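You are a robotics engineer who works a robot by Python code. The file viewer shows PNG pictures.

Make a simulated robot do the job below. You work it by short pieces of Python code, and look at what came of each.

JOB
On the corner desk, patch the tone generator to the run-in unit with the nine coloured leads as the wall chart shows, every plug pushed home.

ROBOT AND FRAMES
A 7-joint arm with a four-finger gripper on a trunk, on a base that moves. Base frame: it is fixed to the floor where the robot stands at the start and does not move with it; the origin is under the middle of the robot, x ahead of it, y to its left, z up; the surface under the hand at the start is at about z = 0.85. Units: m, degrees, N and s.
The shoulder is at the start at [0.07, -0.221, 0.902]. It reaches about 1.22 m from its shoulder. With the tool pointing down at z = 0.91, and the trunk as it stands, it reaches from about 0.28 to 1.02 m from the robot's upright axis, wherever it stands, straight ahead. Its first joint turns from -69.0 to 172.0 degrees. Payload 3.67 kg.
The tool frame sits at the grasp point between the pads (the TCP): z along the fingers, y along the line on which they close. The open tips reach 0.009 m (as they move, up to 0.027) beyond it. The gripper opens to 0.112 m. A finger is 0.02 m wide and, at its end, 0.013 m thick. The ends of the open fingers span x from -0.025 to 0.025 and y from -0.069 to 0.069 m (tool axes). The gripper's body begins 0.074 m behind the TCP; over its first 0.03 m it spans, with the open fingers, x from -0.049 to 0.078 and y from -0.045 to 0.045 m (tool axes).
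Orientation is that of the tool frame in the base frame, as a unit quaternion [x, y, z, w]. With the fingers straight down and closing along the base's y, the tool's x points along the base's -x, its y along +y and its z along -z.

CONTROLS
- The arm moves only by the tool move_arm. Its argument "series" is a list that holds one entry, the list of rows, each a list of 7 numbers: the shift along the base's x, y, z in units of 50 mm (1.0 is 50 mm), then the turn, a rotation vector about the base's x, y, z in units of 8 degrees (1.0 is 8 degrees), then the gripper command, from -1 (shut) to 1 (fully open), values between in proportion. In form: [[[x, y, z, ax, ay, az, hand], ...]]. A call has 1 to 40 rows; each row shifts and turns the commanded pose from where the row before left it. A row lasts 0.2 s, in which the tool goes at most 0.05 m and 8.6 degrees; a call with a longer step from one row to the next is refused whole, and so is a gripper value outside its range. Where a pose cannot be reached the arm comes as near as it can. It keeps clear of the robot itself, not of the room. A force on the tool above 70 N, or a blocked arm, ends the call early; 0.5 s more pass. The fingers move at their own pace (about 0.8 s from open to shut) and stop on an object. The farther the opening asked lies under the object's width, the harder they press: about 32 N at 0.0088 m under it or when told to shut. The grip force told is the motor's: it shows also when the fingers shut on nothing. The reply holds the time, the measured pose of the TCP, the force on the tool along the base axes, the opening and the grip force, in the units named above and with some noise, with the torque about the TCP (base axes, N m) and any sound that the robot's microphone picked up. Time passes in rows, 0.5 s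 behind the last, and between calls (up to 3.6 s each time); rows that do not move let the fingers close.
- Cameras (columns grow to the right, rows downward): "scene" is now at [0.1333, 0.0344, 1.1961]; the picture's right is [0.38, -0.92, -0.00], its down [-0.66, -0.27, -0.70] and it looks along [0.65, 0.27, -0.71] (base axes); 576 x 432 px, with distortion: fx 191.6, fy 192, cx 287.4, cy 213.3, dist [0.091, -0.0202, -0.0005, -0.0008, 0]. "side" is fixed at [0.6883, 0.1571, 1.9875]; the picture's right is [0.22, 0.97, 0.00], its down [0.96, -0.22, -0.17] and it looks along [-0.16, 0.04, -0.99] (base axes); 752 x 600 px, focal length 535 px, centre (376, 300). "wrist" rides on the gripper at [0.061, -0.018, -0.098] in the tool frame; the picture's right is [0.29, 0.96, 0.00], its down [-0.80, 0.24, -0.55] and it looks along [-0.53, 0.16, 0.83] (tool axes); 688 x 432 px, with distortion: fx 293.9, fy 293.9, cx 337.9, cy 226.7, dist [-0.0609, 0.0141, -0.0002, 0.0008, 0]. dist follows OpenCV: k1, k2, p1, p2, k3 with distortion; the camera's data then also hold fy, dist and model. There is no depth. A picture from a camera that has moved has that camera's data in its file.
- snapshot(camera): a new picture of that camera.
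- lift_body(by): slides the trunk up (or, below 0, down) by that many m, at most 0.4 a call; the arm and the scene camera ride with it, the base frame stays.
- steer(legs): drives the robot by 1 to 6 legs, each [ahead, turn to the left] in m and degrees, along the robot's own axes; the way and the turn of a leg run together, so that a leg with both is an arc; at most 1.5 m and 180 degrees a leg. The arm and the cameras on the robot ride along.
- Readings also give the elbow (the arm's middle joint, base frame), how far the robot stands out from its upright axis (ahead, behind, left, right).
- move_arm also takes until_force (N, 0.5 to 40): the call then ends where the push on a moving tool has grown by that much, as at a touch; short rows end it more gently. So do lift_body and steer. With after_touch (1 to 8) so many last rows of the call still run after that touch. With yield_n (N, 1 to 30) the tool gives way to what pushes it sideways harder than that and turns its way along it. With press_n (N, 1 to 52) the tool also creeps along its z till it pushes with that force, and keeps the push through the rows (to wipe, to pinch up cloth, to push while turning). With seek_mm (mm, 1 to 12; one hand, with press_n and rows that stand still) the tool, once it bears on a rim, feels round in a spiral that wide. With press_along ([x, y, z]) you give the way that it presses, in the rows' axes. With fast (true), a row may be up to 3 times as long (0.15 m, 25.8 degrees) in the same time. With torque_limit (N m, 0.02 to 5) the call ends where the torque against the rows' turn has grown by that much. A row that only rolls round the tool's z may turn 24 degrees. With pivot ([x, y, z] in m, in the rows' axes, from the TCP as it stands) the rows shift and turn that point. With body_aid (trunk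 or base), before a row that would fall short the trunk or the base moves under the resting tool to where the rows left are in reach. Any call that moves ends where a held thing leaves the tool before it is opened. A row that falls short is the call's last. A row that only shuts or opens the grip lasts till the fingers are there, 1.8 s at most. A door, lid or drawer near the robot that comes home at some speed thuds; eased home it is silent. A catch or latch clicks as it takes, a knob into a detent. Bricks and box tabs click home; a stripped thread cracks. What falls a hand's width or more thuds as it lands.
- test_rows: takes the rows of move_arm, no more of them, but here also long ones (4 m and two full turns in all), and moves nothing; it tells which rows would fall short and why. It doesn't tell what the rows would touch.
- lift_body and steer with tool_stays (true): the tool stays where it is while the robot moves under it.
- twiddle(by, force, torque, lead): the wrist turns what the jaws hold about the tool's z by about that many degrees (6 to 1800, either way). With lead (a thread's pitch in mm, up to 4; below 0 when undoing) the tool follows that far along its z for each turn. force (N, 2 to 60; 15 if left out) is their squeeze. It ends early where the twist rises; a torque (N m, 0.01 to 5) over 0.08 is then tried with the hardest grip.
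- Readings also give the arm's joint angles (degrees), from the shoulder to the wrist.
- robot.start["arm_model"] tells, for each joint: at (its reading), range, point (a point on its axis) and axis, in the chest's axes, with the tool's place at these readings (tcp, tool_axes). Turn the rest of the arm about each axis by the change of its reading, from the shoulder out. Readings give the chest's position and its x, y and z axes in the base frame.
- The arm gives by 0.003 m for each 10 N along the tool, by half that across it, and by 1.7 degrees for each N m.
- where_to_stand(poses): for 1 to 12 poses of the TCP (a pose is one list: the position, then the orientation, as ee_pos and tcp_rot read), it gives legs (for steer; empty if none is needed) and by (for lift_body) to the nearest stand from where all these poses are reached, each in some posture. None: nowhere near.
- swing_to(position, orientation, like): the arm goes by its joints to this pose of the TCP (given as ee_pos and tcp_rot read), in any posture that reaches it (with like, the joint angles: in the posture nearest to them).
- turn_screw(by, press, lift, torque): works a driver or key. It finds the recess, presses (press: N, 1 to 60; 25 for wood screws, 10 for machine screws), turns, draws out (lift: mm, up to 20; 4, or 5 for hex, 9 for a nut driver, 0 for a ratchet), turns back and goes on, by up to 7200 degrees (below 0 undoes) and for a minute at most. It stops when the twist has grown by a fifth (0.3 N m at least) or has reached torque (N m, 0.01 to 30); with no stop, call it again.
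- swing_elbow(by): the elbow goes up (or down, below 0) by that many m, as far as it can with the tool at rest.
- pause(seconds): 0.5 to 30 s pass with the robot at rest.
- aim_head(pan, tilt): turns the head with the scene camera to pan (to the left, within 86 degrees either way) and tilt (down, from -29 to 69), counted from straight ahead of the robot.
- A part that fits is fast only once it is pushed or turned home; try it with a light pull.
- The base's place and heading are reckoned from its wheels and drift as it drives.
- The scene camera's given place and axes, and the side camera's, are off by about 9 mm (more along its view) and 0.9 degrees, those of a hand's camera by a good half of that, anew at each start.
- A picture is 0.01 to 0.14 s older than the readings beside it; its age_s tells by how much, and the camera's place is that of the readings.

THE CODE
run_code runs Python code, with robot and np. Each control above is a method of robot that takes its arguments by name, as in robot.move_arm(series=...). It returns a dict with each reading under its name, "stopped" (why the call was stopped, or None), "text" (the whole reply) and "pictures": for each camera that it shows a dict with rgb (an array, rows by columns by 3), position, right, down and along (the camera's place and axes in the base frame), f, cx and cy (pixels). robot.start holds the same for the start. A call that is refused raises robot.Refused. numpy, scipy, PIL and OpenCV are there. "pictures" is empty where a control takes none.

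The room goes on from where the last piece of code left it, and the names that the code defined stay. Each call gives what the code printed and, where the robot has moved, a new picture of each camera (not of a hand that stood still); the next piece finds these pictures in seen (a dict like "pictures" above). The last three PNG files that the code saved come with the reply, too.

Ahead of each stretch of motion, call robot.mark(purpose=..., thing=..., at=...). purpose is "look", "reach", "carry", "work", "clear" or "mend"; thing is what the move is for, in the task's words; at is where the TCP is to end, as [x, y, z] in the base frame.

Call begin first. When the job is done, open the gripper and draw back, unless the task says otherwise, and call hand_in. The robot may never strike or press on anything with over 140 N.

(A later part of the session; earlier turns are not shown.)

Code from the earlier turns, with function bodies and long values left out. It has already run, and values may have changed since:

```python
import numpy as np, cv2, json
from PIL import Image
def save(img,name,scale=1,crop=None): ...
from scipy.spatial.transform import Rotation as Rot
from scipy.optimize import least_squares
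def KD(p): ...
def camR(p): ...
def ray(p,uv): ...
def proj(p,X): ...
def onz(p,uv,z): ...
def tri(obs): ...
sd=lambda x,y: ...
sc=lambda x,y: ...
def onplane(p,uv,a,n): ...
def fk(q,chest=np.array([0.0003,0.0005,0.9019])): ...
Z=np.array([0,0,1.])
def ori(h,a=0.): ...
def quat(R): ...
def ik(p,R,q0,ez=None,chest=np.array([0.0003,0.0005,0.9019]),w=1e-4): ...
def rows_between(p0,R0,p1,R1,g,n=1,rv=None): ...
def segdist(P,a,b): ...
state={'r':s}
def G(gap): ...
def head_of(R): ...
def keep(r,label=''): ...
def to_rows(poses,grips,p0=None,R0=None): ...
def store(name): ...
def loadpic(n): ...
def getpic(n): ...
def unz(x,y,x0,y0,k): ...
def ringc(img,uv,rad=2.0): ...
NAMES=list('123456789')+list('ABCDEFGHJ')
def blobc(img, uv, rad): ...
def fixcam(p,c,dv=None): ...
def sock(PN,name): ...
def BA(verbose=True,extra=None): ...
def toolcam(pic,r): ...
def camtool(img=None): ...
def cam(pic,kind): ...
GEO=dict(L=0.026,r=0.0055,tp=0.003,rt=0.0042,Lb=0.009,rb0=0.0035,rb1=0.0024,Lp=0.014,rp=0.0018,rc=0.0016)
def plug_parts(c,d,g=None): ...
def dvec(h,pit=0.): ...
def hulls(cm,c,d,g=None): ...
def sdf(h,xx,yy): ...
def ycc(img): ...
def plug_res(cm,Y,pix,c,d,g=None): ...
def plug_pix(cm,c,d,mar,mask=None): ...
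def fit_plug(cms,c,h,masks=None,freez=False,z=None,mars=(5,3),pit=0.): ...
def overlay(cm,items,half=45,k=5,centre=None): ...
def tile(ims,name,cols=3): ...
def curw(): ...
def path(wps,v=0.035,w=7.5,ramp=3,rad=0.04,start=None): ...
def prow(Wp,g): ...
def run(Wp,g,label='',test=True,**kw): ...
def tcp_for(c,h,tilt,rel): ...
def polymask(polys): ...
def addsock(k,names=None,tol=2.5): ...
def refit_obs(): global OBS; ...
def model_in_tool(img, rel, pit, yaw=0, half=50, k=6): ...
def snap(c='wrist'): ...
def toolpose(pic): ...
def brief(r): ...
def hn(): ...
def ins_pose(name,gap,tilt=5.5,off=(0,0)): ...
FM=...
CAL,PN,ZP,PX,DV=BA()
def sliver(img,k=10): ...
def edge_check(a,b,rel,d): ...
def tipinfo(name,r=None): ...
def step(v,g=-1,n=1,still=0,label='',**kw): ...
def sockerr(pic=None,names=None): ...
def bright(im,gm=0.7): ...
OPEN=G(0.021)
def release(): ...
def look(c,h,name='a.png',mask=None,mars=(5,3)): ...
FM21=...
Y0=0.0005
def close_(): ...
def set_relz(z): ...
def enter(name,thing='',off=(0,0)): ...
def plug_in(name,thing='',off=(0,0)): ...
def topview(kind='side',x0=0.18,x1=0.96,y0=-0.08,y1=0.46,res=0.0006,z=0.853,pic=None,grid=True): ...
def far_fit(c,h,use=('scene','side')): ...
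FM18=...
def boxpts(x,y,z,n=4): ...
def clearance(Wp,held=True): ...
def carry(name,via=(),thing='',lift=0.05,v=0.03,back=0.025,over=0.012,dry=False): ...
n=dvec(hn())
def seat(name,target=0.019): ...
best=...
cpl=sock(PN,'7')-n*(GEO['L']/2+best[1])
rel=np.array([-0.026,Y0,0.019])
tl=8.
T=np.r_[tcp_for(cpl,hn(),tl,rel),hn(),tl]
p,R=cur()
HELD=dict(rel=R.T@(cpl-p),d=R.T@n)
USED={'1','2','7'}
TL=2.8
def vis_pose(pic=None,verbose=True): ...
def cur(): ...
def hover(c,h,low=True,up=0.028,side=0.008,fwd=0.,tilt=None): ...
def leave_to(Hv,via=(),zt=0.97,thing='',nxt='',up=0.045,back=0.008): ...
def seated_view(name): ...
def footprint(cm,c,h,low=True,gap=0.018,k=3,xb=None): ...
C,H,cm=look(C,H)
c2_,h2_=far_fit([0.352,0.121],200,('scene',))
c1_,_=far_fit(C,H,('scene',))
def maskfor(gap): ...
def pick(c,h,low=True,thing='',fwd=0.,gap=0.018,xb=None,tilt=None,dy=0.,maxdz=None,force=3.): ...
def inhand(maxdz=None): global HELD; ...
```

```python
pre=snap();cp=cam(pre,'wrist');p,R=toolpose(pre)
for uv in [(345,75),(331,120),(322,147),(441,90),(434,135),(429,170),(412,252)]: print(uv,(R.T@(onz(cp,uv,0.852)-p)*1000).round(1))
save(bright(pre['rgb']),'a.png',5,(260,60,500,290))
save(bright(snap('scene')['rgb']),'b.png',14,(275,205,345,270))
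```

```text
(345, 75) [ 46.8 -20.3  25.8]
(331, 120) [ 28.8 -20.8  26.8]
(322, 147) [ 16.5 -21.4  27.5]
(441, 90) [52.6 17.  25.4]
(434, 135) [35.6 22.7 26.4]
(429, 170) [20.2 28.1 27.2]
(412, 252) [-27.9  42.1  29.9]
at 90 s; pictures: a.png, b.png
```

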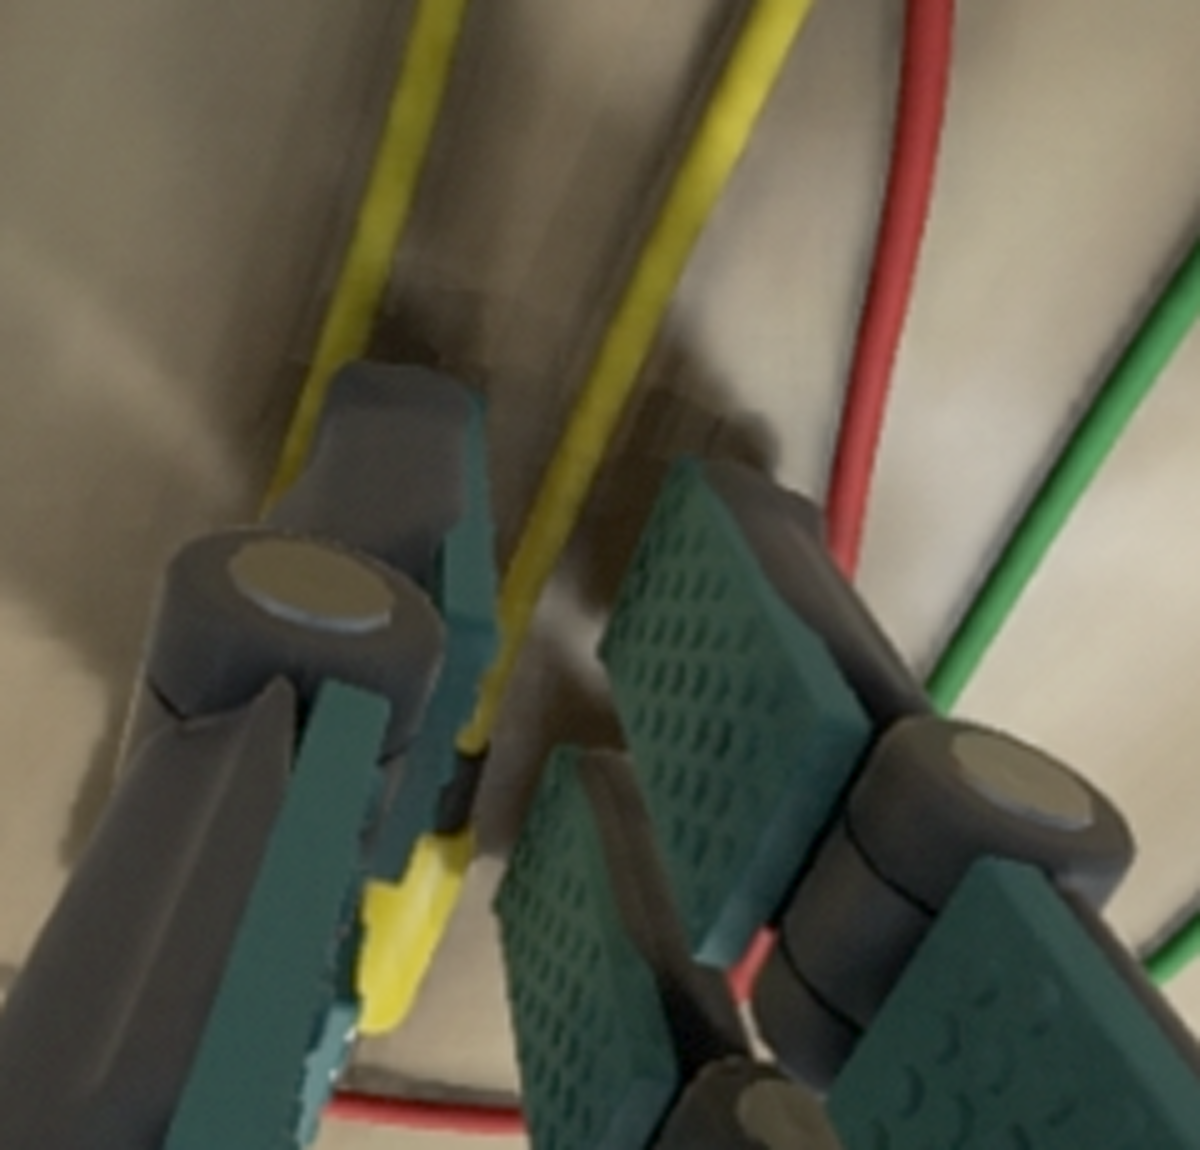

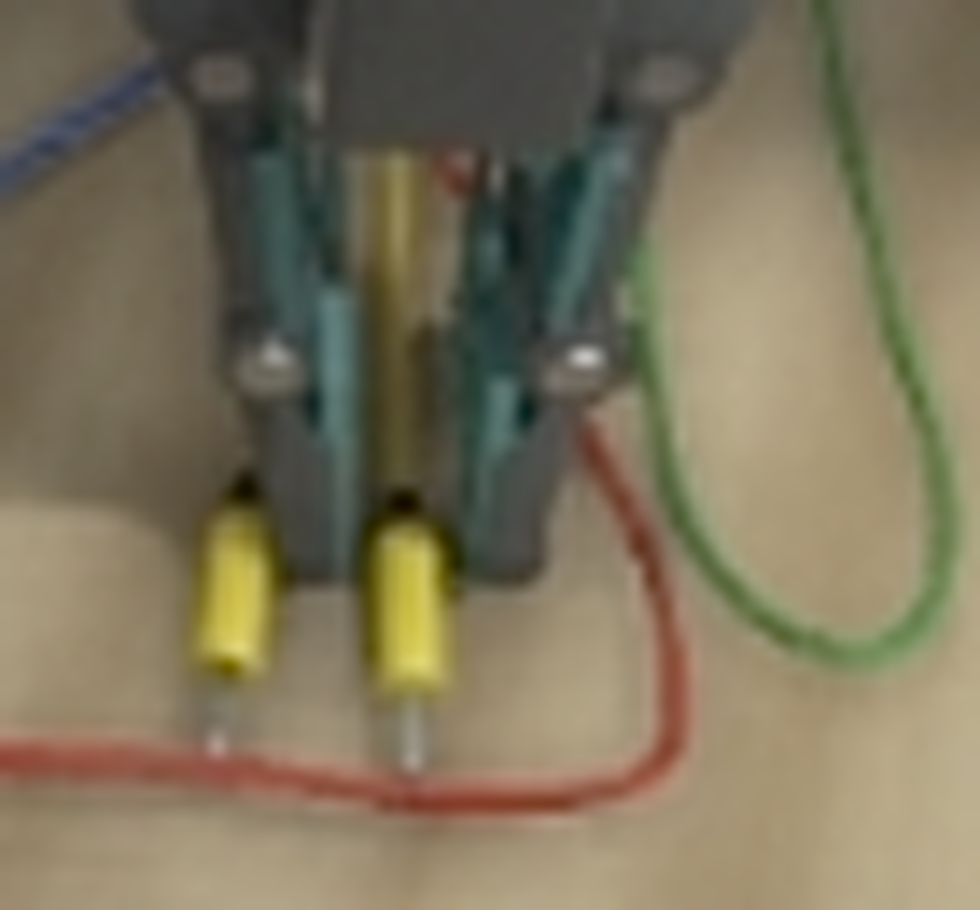

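```python
def resettle(fwd=0.,side=0.,gap=0.013,back=0.,force=4.,lift=0.0005):
    p,R=cur();f=dvec(head_of(R));g_=G(gap)
    rows=[list((f*fwd+R[:,1]*side+Z*lift)/0.05)+[0,0,0,g_],[0,0,0,0,0,0,g_]]+[[0,0,-0.0007/0.05,0,0,0,g_]]*12;kw={}
    if back: rows+=[list(-f*back/2/0.05)+[0,0,0,g_]]*2;kw=dict(after_touch=2)
    r=keep(robot.move_arm(series=[[[float(x) for x in r_] for r_ in rows]],until_force=force,**kw),'touch2')
    p2,_=cur();print('dz cam %.1f ee %.1f'%((p2[2]-state['pk']['zt'])*1000,(r['ee_pos'][2]-state['pk']['zt'])*1000))
    return (p2[2]+r['ee_pos'][2])/2-state['pk']['zt']
robot.mark(purpose='reach',thing='yellow lead plug',at=(cur()[0]-Z*0.0026).tolist())
dz=resettle(fwd=0.0028,side=0.0012,gap=0.013)
HELD['rel']=np.array([-0.029,Y0,0.0242+max(0,dz)*0.4])
if dz<0.0012: print(close_())
```

```text
t 92.4 pos [0.3865 0.106  0.8773] (ee+0.2-0.9+1.0) h -158.7 tilt 3.1 roll -0.1 F [0.4, -0.1, 0.8] T [0.01, 0.01, 0.0] gap 0.0127 grip 0.2 stop: stopped in row 10: the force on the tool changed by as much as was asked; the commanded pose now lies on the row's line, as far along as the tool got
   q [123.0, 18.9, 88.1, 128.0, -56.3, -78.8, -96.5] elz 1.18 chz 0.904 {'stopped in row 10': "the force on the tool changed by as much as was asked; the commanded pose now lies on the row's line, as far along as the tool got"}
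dz cam -0.4 ee 0.6
t 92.9 pos [0.3869 0.1058 0.8769] (ee+0.7+2.6+1.0) h -158.7 tilt 3.0 roll -0.1 F [-0.5, 0.7, 0.0] T [0.01, 0.0, -0.01] gap 0.0093 grip 32.1 stop: None
   q [123.0, 18.8, 88.1, 127.9, -56.3, -78.7, -96.4] elz 1.18 chz 0.904 {'mean force': [0.07, 0.11, 0.23]}
True
at 93 s; pictures: scene, wrist, side, a.png
```

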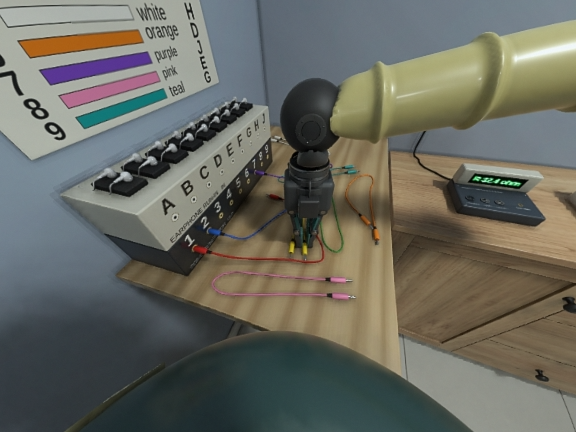

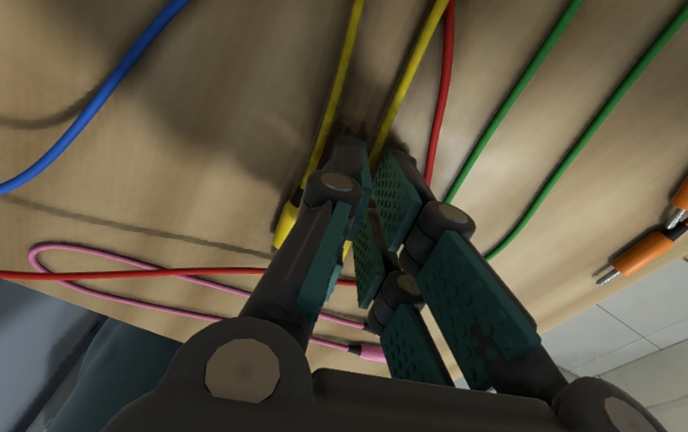

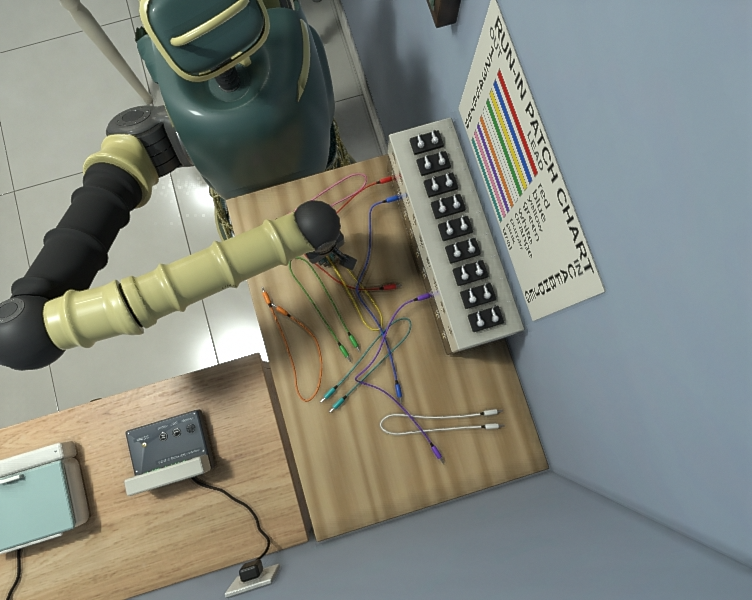

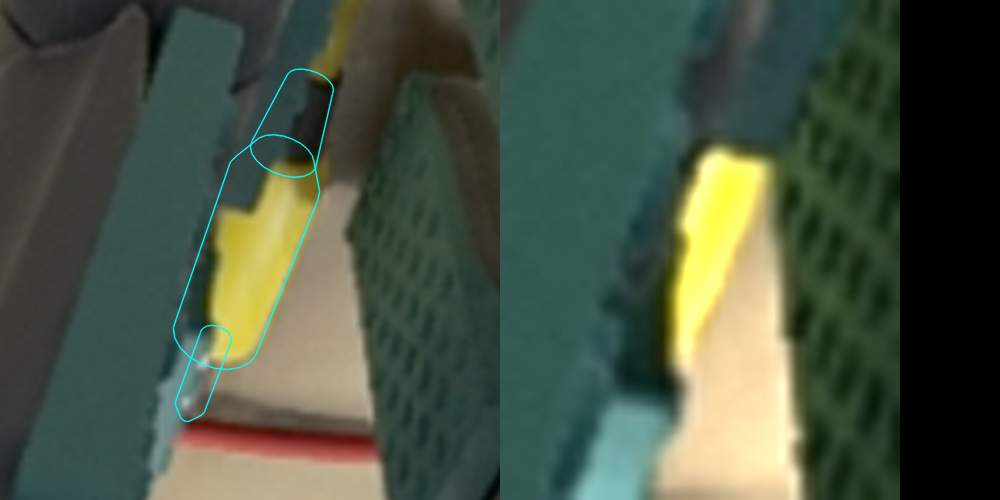

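```python
HELD['rel']=np.array([-0.0294,Y0,0.0241])
def carry(name,via=(),thing='',lift=0.05,v=0.03,back=0.025,over=0.012,dry=False):
    low=name in '123456789';state['tilt']=np.degrees(np.arcsin(HELD['d'][2]));state['target']=name
    if low: state['tilt']=max(state['tilt']+1,5.0+(HELD['rel'][0]+0.029)*520)
    T=ins_pose(name,0.008,state['tilt']);c0=curw();n=dvec(hn())
    Wp=path(([c0+[0,0,lift,0,0]] if lift else [])+[np.array(x,float) for x in via]+[T+np.r_[-n*back+Z*over,0,0],T],v=v,rad=0.04)
    cl=clearance(Wp);print('clear',cl,'tilt',state['tilt'])
    if dry or cl[:-4].min()<12: print('not run');return
    robot.mark(purpose='carry',thing=thing,at=T[:3].tolist())
    r=run(Wp,-1,'pre'+name);state['near']=True
    vis_pose();tipinfo(name)
    tile([state['sl'],sliver(snap()['rgb'])],'a.png');return r
r=carry('3',[[0.375,0.11,1.06,150,3],[0.36,0.18,0.99,100,4]],'yellow lead plug to socket 3',lift=0.06)
```

```text
clear [ 24  38  63  92 114 131 140 144 146 139 130 116 102  87  74  60  47  37  24  11   7] tilt 4.792000000000002
t 97.5 pos [0.3566 0.2244 0.9114] (ee-0.3+0.1+1.4) h 94.3 tilt 4.7 roll 0.1 F [0.1, -0.3, 0.7] T [-0.01, 0.04, -0.02] gap 0.0093 grip 31.9 stop: None
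   q [152.3, 3.3, 71.8, 120.0, -31.9, -53.6, -6.6] elz 1.36 chz 0.904 {}
   vis: cam->true [-0.4 -0.6  0.5] ee->true [-0.  -0.7 -0.9] [('5', [0.2, -0.0]), ('6', [-0.2, 0.0])]
   tip depth -8.7 u -0.8 z 0.2 | Fn -0.3 Fu 0.1 Fz 0.7 Tu -0.01 Tz -0.02
at 98 s; pictures: scene, wrist, side, a.png
```

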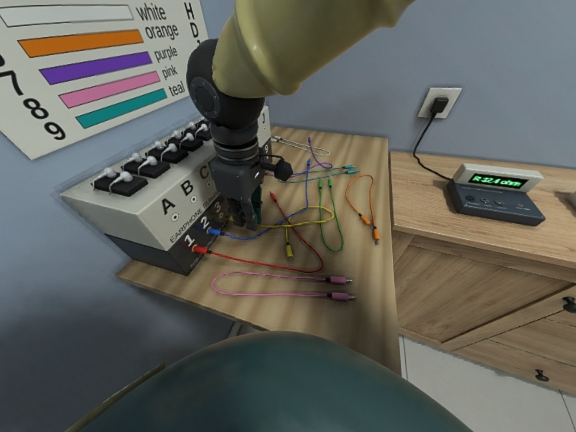

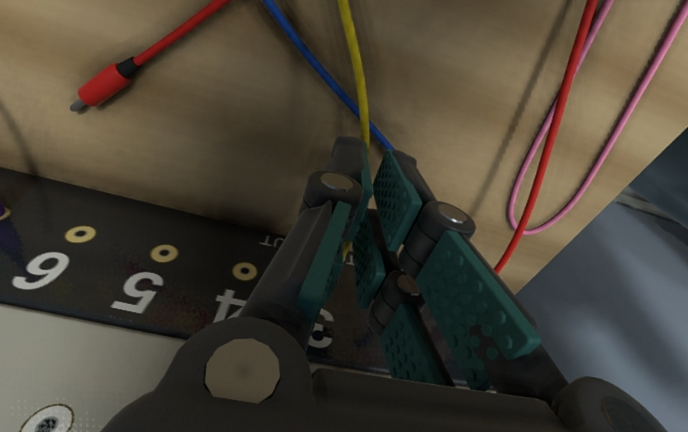

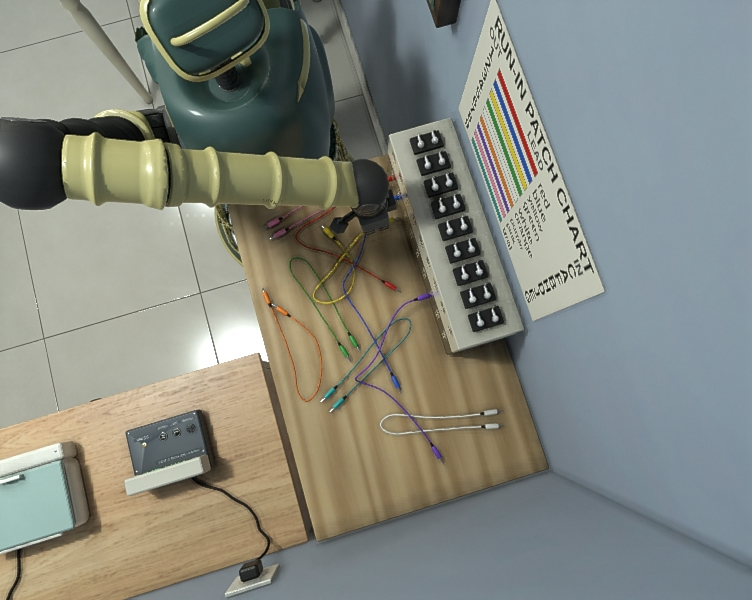

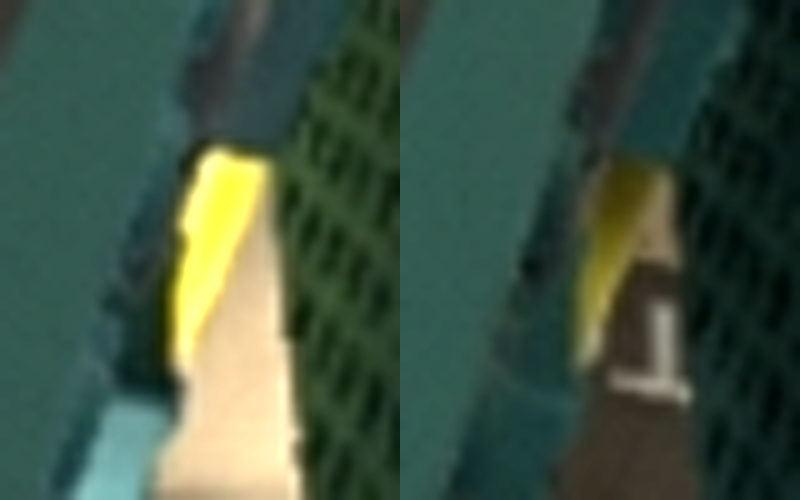

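```python
def enter(name,thing='',off=(0,0)):
    tl=state['tilt']
    W=np.array([ins_pose(name,gp,tl,off) for gp in (0.005,0.0025,0.0008,-0.0008,-0.0025,-0.0045,-0.0068,-0.009)])
    robot.mark(purpose='work',thing=thing,at=ins_pose(name,-0.014,tl)[:3].tolist())
    r=run(W,-1,'enter',test=False,until_force=6.5);d=tipinfo(name)
    return d>0.005 and r['finger_gap']>0.008
def plug_in(name,thing='',off=(0,0)):
    ok=enter(name,thing,off) and seat(name,0.0185)
    if ok: USED.add(name)
    tile([state['sl'],sliver(snap()['rgb'])],'a.png');print('HOME' if ok else 'CHECK');return ok
plug_in('3','yellow lead plug into socket 3')
Image.fromarray(topview(x0=0.25,x1=0.8,y0=-0.06,y1=0.32,res=0.00045)).save('b.png')
save(bright(snap('scene')['rgb']),'c.png',8,(240,140,390,290))
```

```text
t 99.6 pos [0.3557 0.2405 0.9111] (ee-0.5+1.2+1.1) h 94.2 tilt 4.4 roll -0.1 F [-0.6, -2.8, -3.3] T [-0.17, 0.03, 0.04] gap 0.0093 grip 32.1 stop: None
   q [152.1, 1.4, 72.2, 118.1, -31.4, -54.0, -6.5] elz 1.36 chz 0.904 {}
   tip depth 8.0 u -0.2 z -0.8 | Fn -2.7 Fu -0.8 Fz -3.3 Tu -0.17 Tz 0.04
   tip depth 8.0 u -0.2 z -0.8 | Fn -2.7 Fu -0.8 Fz -3.3 Tu -0.17 Tz 0.04
t 101.0 pos [0.355  0.2481 0.9121] (ee-1.0+2.4-0.2) h 94.3 tilt 4.4 roll 0.1 F [-0.7, -8.9, -1.3] T [-0.22, -0.02, 0.04] gap 0.0093 grip 31.8 stop: None
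   q [152.1, 0.5, 72.4, 117.2, -31.2, -54.1, -6.4] elz 1.36 chz 0.904 {'mean force': [-0.36, -7.86, -0.07], 'heard': 'snap'}
   tip depth 15.6 u -0.4 z 0.2 | Fn -7.8 Fu -0.9 Fz -0.1 Tu -0.22 Tz 0.04
t 102.1 pos [0.3551 0.2479 0.9124] (ee-1.0+2.5-0.6) h 94.4 tilt 4.6 roll 0.3 F [-1.4, 1.9, -3.1] T [-0.11, 0.04, 0.13] gap 0.0093 grip 31.6 stop: None
   q [152.0, 0.7, 72.3, 117.4, -31.2, -53.9, -6.6] elz 1.36 chz 0.904 {'mean force': [-1.9, 2.15, -3.15]}
   tip depth 15.4 u -0.5 z 0.6 | Fn 2.3 Fu -1.7 Fz -3.1 Tu -0.11 Tz 0.13
HOME
at 102 s; pictures: scene, wrist, side, a.png, b.png, c.png
```

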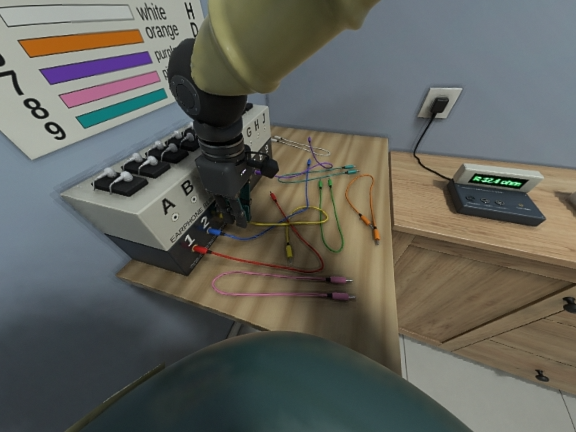

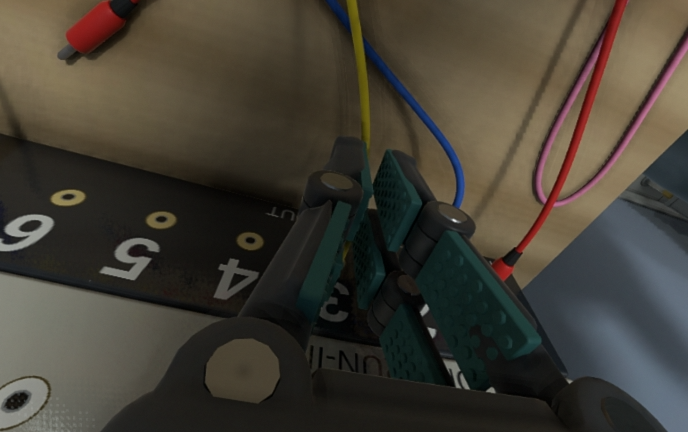

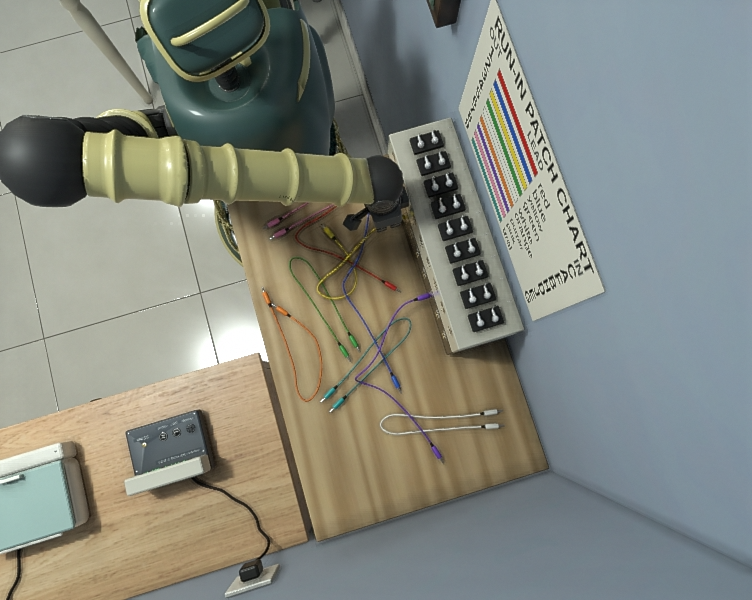

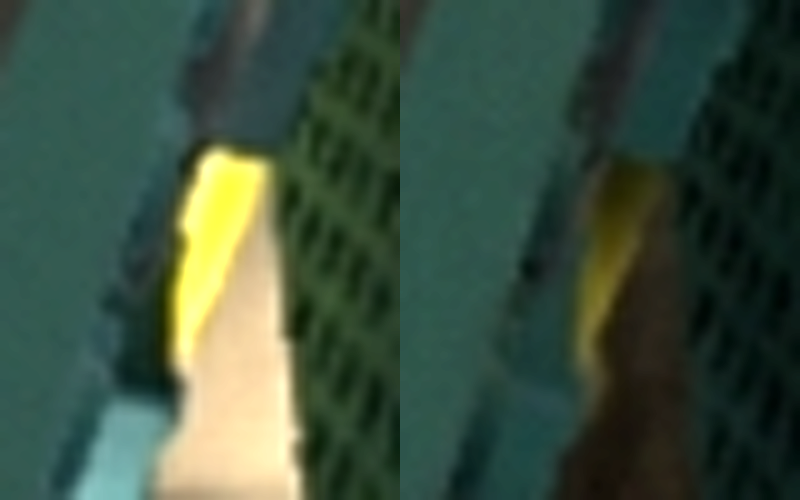

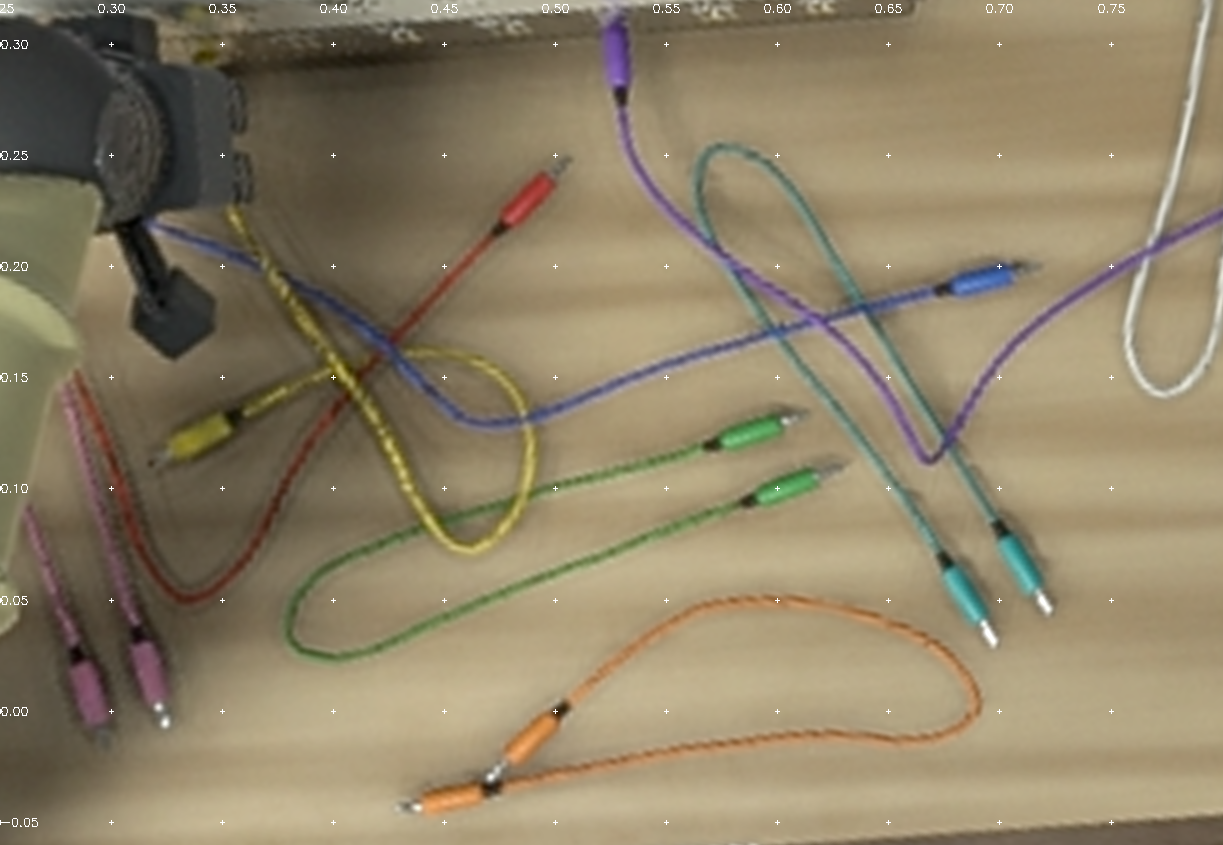

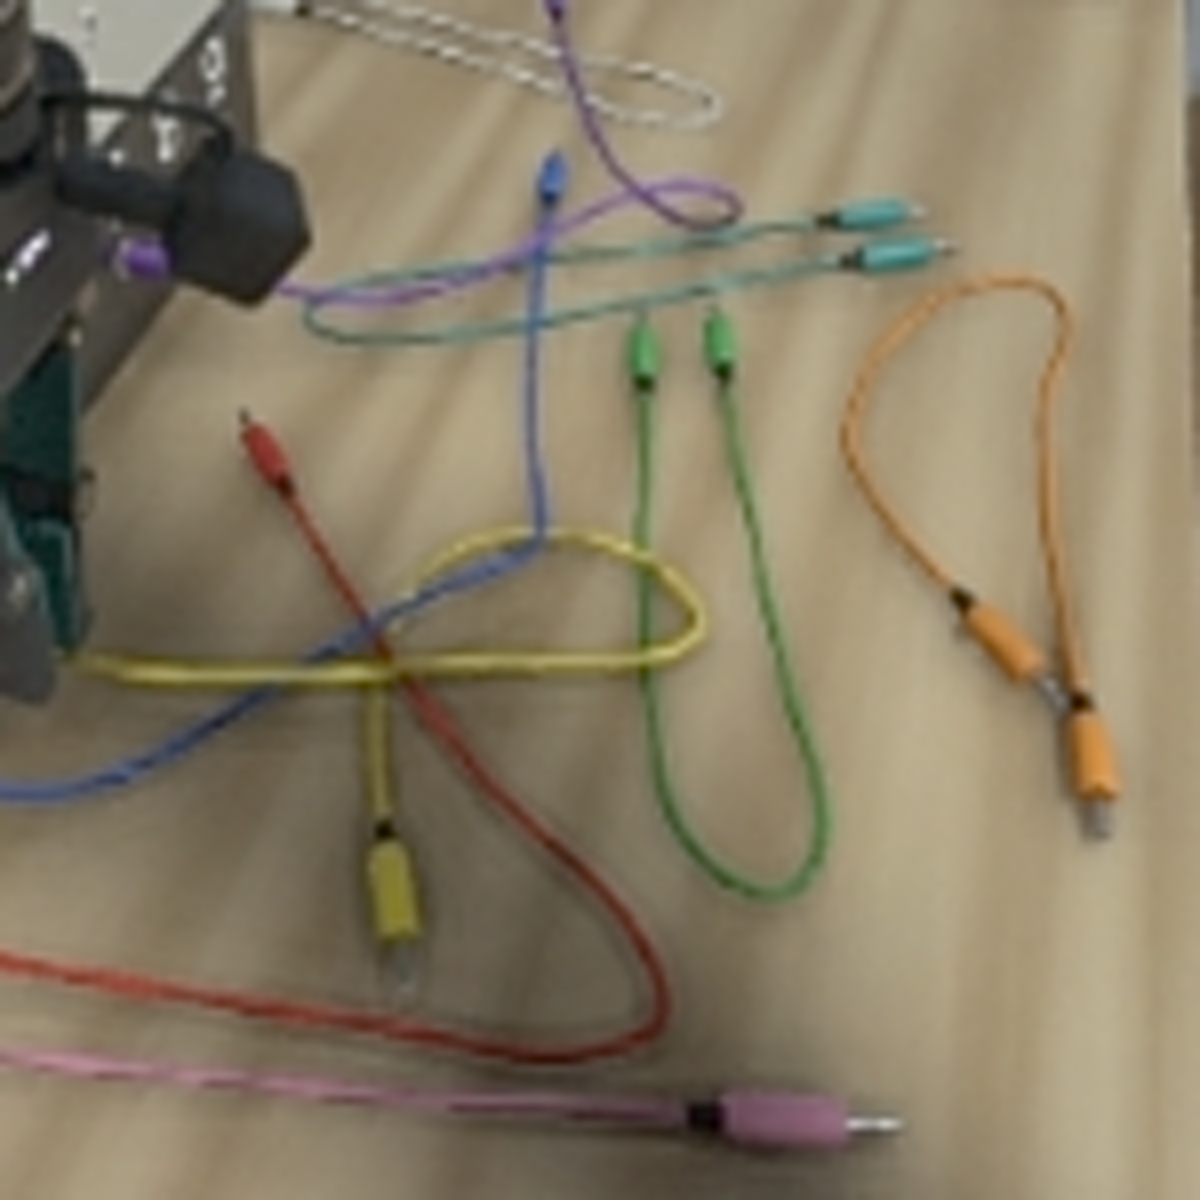

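```python
C,H=far_fit([0.604,0.101],20)
r=leave_to(hover(C,H),via=[[0.42,0.19,0.985,80,4]],thing='yellow lead plug in socket 3',nxt='green lead plug')
C,H,cm=look(C,H);tile([footprint(cm,C,H,k=3),seated_view('3')],'a.png')
```

```text
far fit [0.6036 0.101  0.8553] h 20.7 err 4.4
clear [  1   6  34  56  73  85  96 108 118 116 114 102  74  54  47]
t 102.7 pos [0.3561 0.2472 0.9124] (ee-0.4+0.9+0.9) h 94.0 tilt 5.1 roll 0.1 F [-0.1, 0.5, 0.0] T [0.0, -0.01, 0.04] gap 0.0208 grip 0.1 stop: None
   q [152.0, 1.0, 72.3, 117.5, -31.1, -53.6, -6.3] elz 1.36 chz 0.904 {'mean force': [-0.99, 1.07, -1.41]}
t 106.1 pos [0.5775 0.0838 0.9045] (ee+0.4-0.1+1.8) h 20.9 tilt 2.7 roll -0.1 F [0.9, -0.4, 0.1] T [-0.02, -0.03, 0.01] gap 0.0208 grip 0.0 stop: None
   q [157.1, 3.9, 41.5, 111.6, -23.6, -53.0, 31.5] elz 1.37 chz 0.903 {}
plug [0.6029 0.1022 0.8553] h 20.4 err 2.6 moved [-0.7  1.2  0. ] in tool [-0.0279  0.0083  0.0506]
at 106 s; pictures: scene, wrist, side, a.png
```

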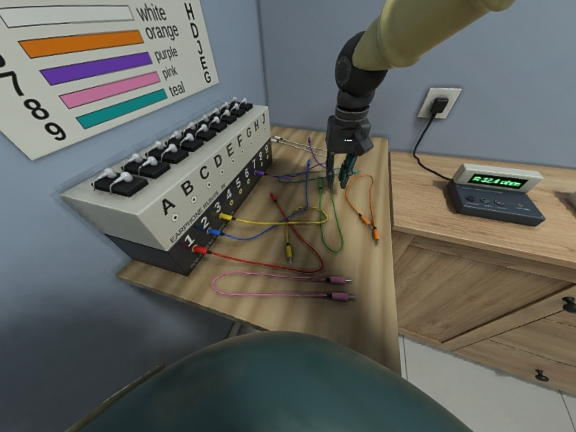

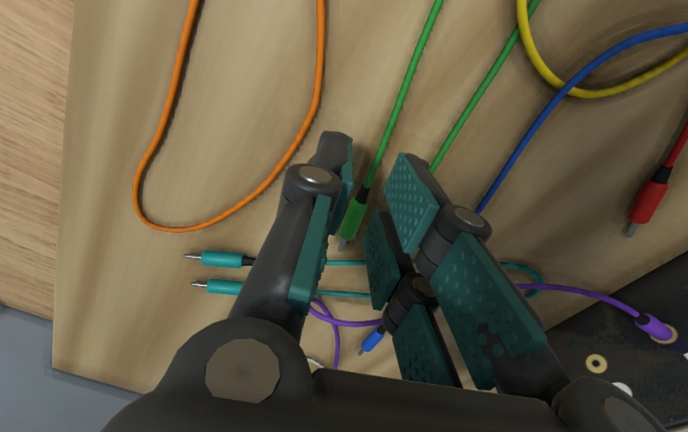

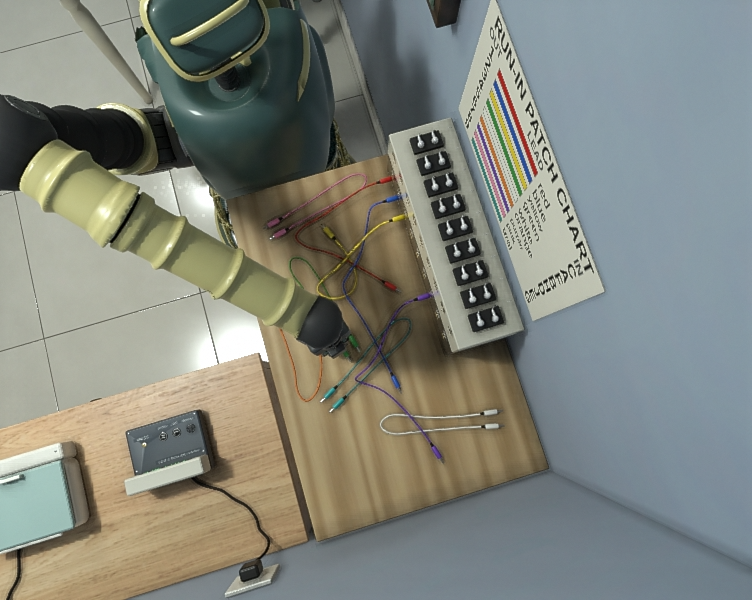

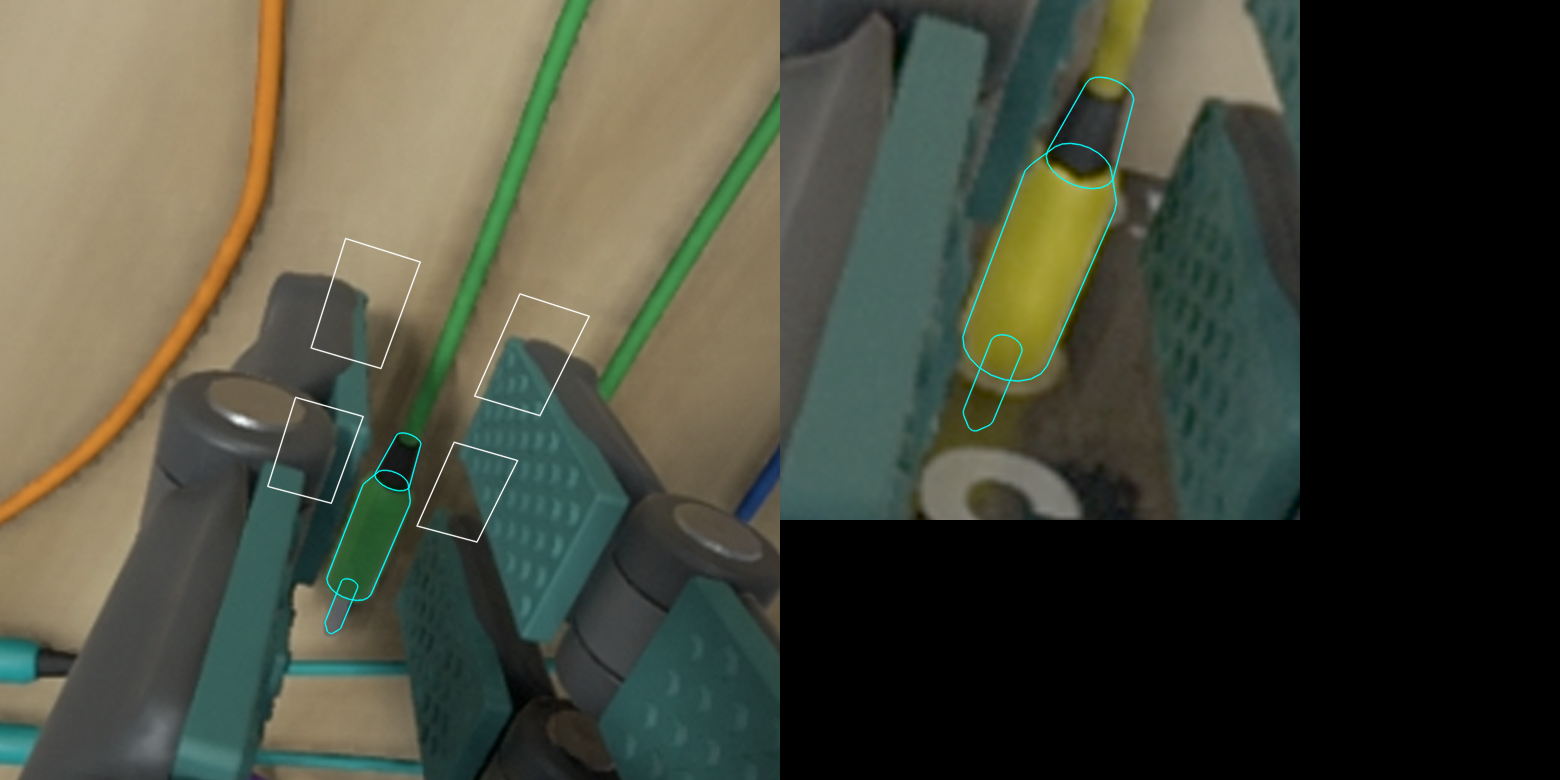

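```python
def wcam():
    pic=snap();p,R=toolpose(pic);t0=(np.array(state['r']['ee_pos'])-p)/2
    cm=cam(pic,'wrist');cm['position']=cm['position']+t0;return cm,p+t0,R
def cur():
    if state.get('near'):
        key=id(state['r'])
        if state.get('vkey')!=key: state['vp']=vis_pose(verbose=False);state['vkey']=key
        return state['vp']
    return wcam()[1:]
def look(c,h,mask=None,mars=(5,3)):
    cm,p,R=wcam();c1,h1,_,e=fit_plug([cm],c,h,[FM21 if mask is None else mask],mars=mars)
    print('plug',c1,'h %.1f err %.1f'%(h1,e),'moved',((c1-c)*1000).round(1),'in tool',R.T@(c1-p))
    return c1,h1,cm
def inhand(maxdz=None):
    global HELD
    k=state['pk'];c,h,zt=k['c'],k['h'],k['zt']
    cp,p,R=wcam();dz=p[2]-zt;print('   touch dz %.1f'%(dz*1000))
    c1,h1,_,e=fit_plug([cp],c,h,[maskfor(k['gap'])],mars=(4,3));rel=R.T@(c1-p)
    print('   in hand',rel*1000,'yaw %.1f err %.1f moved'%((h1-head_of(R)+180)%360-180,e),((c1-c)*1000).round(1))
    state['pre']=overlay(dict(cp,rgb=bright(cp['rgb'])),[(c1,dvec(h1))],50,5)
    HELD=dict(rel=rel,d=ori(0,k['tilt']).T@dvec(0))
    tl=np.radians(k['tilt']);zphys=0.0268-0.0053+((0.024-rel[0])*np.sin(tl) if tl>0 else (-0.026-rel[0])*np.sin(tl))
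    print('   z by vision %.1f by touch %.1f'%(rel[2]*1000,zphys*1000))
    set_relz(zphys+(0.4*dz if dz<0.0012 else dz))
    if dz>(maxdz or (0.0013 if k['low'] else 0.0028)) or abs(rel[1])>0.0045:
        print('NOT CLOSING');tile([state['pre']],'a.png');return False
    return close_()
C,H,cm=look(C,H)
if pick(C,H,True,'green lead plug',gap=0.017):
    r=carry('4',[[0.50,0.12,0.99,70,4]],'green lead plug to socket 4',lift=0.07,over=0.025)
```

```text
plug [0.6036 0.1026 0.8553] h 20.4 err 2.6 moved [0.6 0.4 0. ] in tool [-0.0285  0.0085  0.0515]
t 108.9 pos [0.5753 0.0917 0.8772] (ee+0.2+0.8+0.7) h 20.4 tilt 2.7 roll -0.1 F [-0.3, 0.1, -0.2] T [-0.02, -0.01, -0.03] gap 0.0168 grip 0.1 stop: stopped in row 11: the force on the tool changed by as much as was asked; the commanded pose now lies on the row's line, as far along as the tool got
   q [156.0, 2.1, 40.9, 112.7, -23.7, -49.8, 32.6] elz 1.37 chz 0.903 {'stopped in row 11': "the force on the tool changed by as much as was asked; the commanded pose now lies on the row's line, as far along as the tool got"}
   touch dz -0.4
   in hand [-29.1654  -0.1293  23.3932] yaw 0.7 err 2.0 moved [ 0.1 -0.4  0. ]
   z by vision 23.4 by touch 24.1
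rel [-29.5534   0.5     23.9229]
t 109.5 pos [0.5754 0.0915 0.877 ] (ee+0.2+0.8+0.6) h 20.4 tilt 2.7 roll -0.1 F [0.4, -0.3, -0.8] T [-0.01, 0.02, -0.02] gap 0.0096 grip 31.8 stop: None
   q [156.0, 2.1, 40.9, 112.7, -23.7, -49.8, 32.6] elz 1.37 chz 0.903 {'mean force': [-0.05, 0.08, 0.44]}
clear [ 24  38  62  87  99 107 113 119 122 118  98  78  58  38  21  10   7] tilt 4.712249009193513
t 113.1 pos [0.4023 0.2271 0.9132] (ee-0.1+0.8+0.0) h 93.8 tilt 4.9 roll 0.3 F [0.0, 0.1, -0.1] T [-0.05, -0.02, -0.01] gap 0.0096 grip 32.0 stop: None
   q [150.1, 3.3, 68.7, 116.2, -32.6, -55.1, -10.2] elz 1.35 chz 0.904 {}
   vis: cam->true [ 0.2  0.5 -0.3] ee->true [ 0.3 -1.1 -0.3] [('6', [-0.0, -0.0])]
   tip depth -8.7 u 1.0 z 1.7 | Fn 0.1 Fu 0.0 Fz -0.1 Tu -0.05 Tz -0.01
at 113 s; pictures: scene, wrist, side, a.png
```

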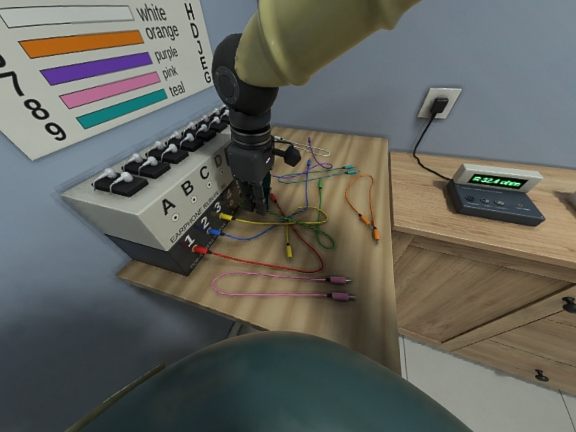

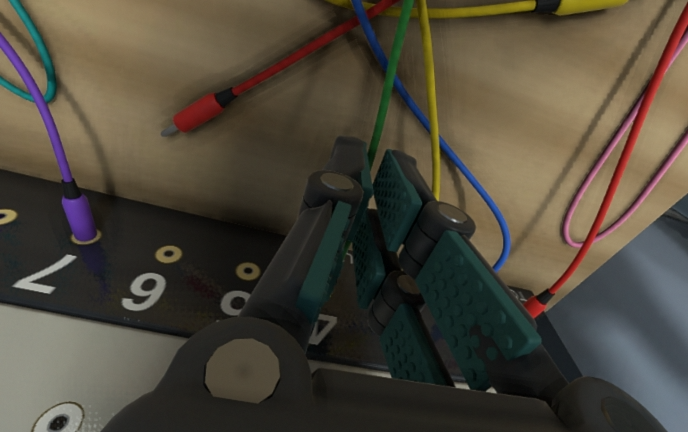

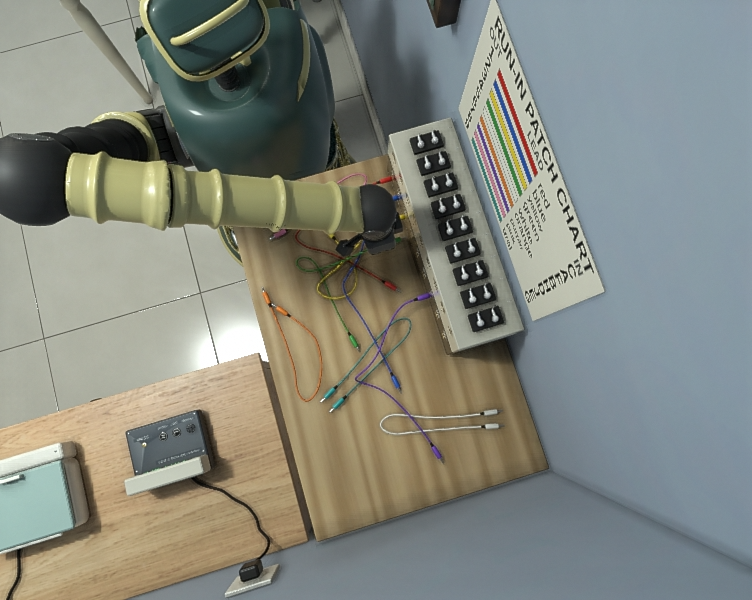

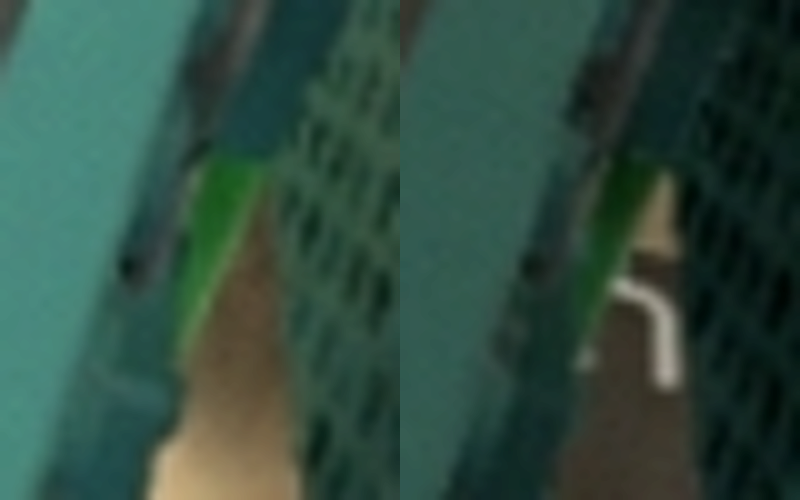

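```python
plug_in('4','green lead plug into socket 4')
Image.fromarray(topview(x0=0.25,x1=0.8,y0=-0.06,y1=0.32,res=0.00045)).save('b.png')
save(bright(snap('scene')['rgb']),'c.png',8,(240,140,390,290))
```

```text
t 115.1 pos [0.4    0.2428 0.9108] (ee+0.1+1.2+0.7) h 94.3 tilt 4.4 roll -0.4 F [-0.2, -3.3, 0.9] T [-0.03, 0.0, -0.02] gap 0.0096 grip 31.9 stop: None
   q [150.0, 1.3, 69.4, 114.8, -33.0, -55.2, -9.6] elz 1.35 chz 0.904 {}
   tip depth 7.2 u -0.7 z -0.9 | Fn -3.3 Fu -0.4 Fz 0.9 Tu -0.03 Tz -0.02
   tip depth 7.2 u -0.7 z -0.9 | Fn -3.3 Fu -0.4 Fz 0.9 Tu -0.03 Tz -0.02
t 116.5 pos [0.3995 0.2487 0.9121] (ee+0.3+1.8+1.0) h 94.4 tilt 4.1 roll -0.3 F [1.4, -13.6, 1.1] T [-0.29, 0.0, 0.01] gap 0.0096 grip 32.0 stop: None
   q [150.0, 0.4, 69.6, 113.8, -32.7, -55.8, -9.6] elz 1.35 chz 0.905 {'mean force': [1.19, -13.55, 0.86], 'heard': 'snap'}
   tip depth 13.0 u -0.9 z 0.0 | Fn -13.6 Fu 0.2 Fz 0.9 Tu -0.29 Tz 0.01
t 117.6 pos [0.3993 0.2485 0.9116] (ee-1.1+0.6+0.1) h 94.2 tilt 4.7 roll -0.4 F [2.2, 3.1, -0.2] T [0.04, -0.03, -0.08] gap 0.0096 grip 31.7 stop: None
   q [150.1, 0.8, 69.5, 114.4, -32.8, -54.9, -9.4] elz 1.35 chz 0.905 {'mean force': [2.42, 3.01, -0.25]}
   tip depth 13.0 u -0.9 z 0.1 | Fn 2.8 Fu 2.6 Fz -0.2 Tu 0.04 Tz -0.08
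HOME
at 118 s; pictures: scene, wrist, side, a.png, b.png, c.png
```

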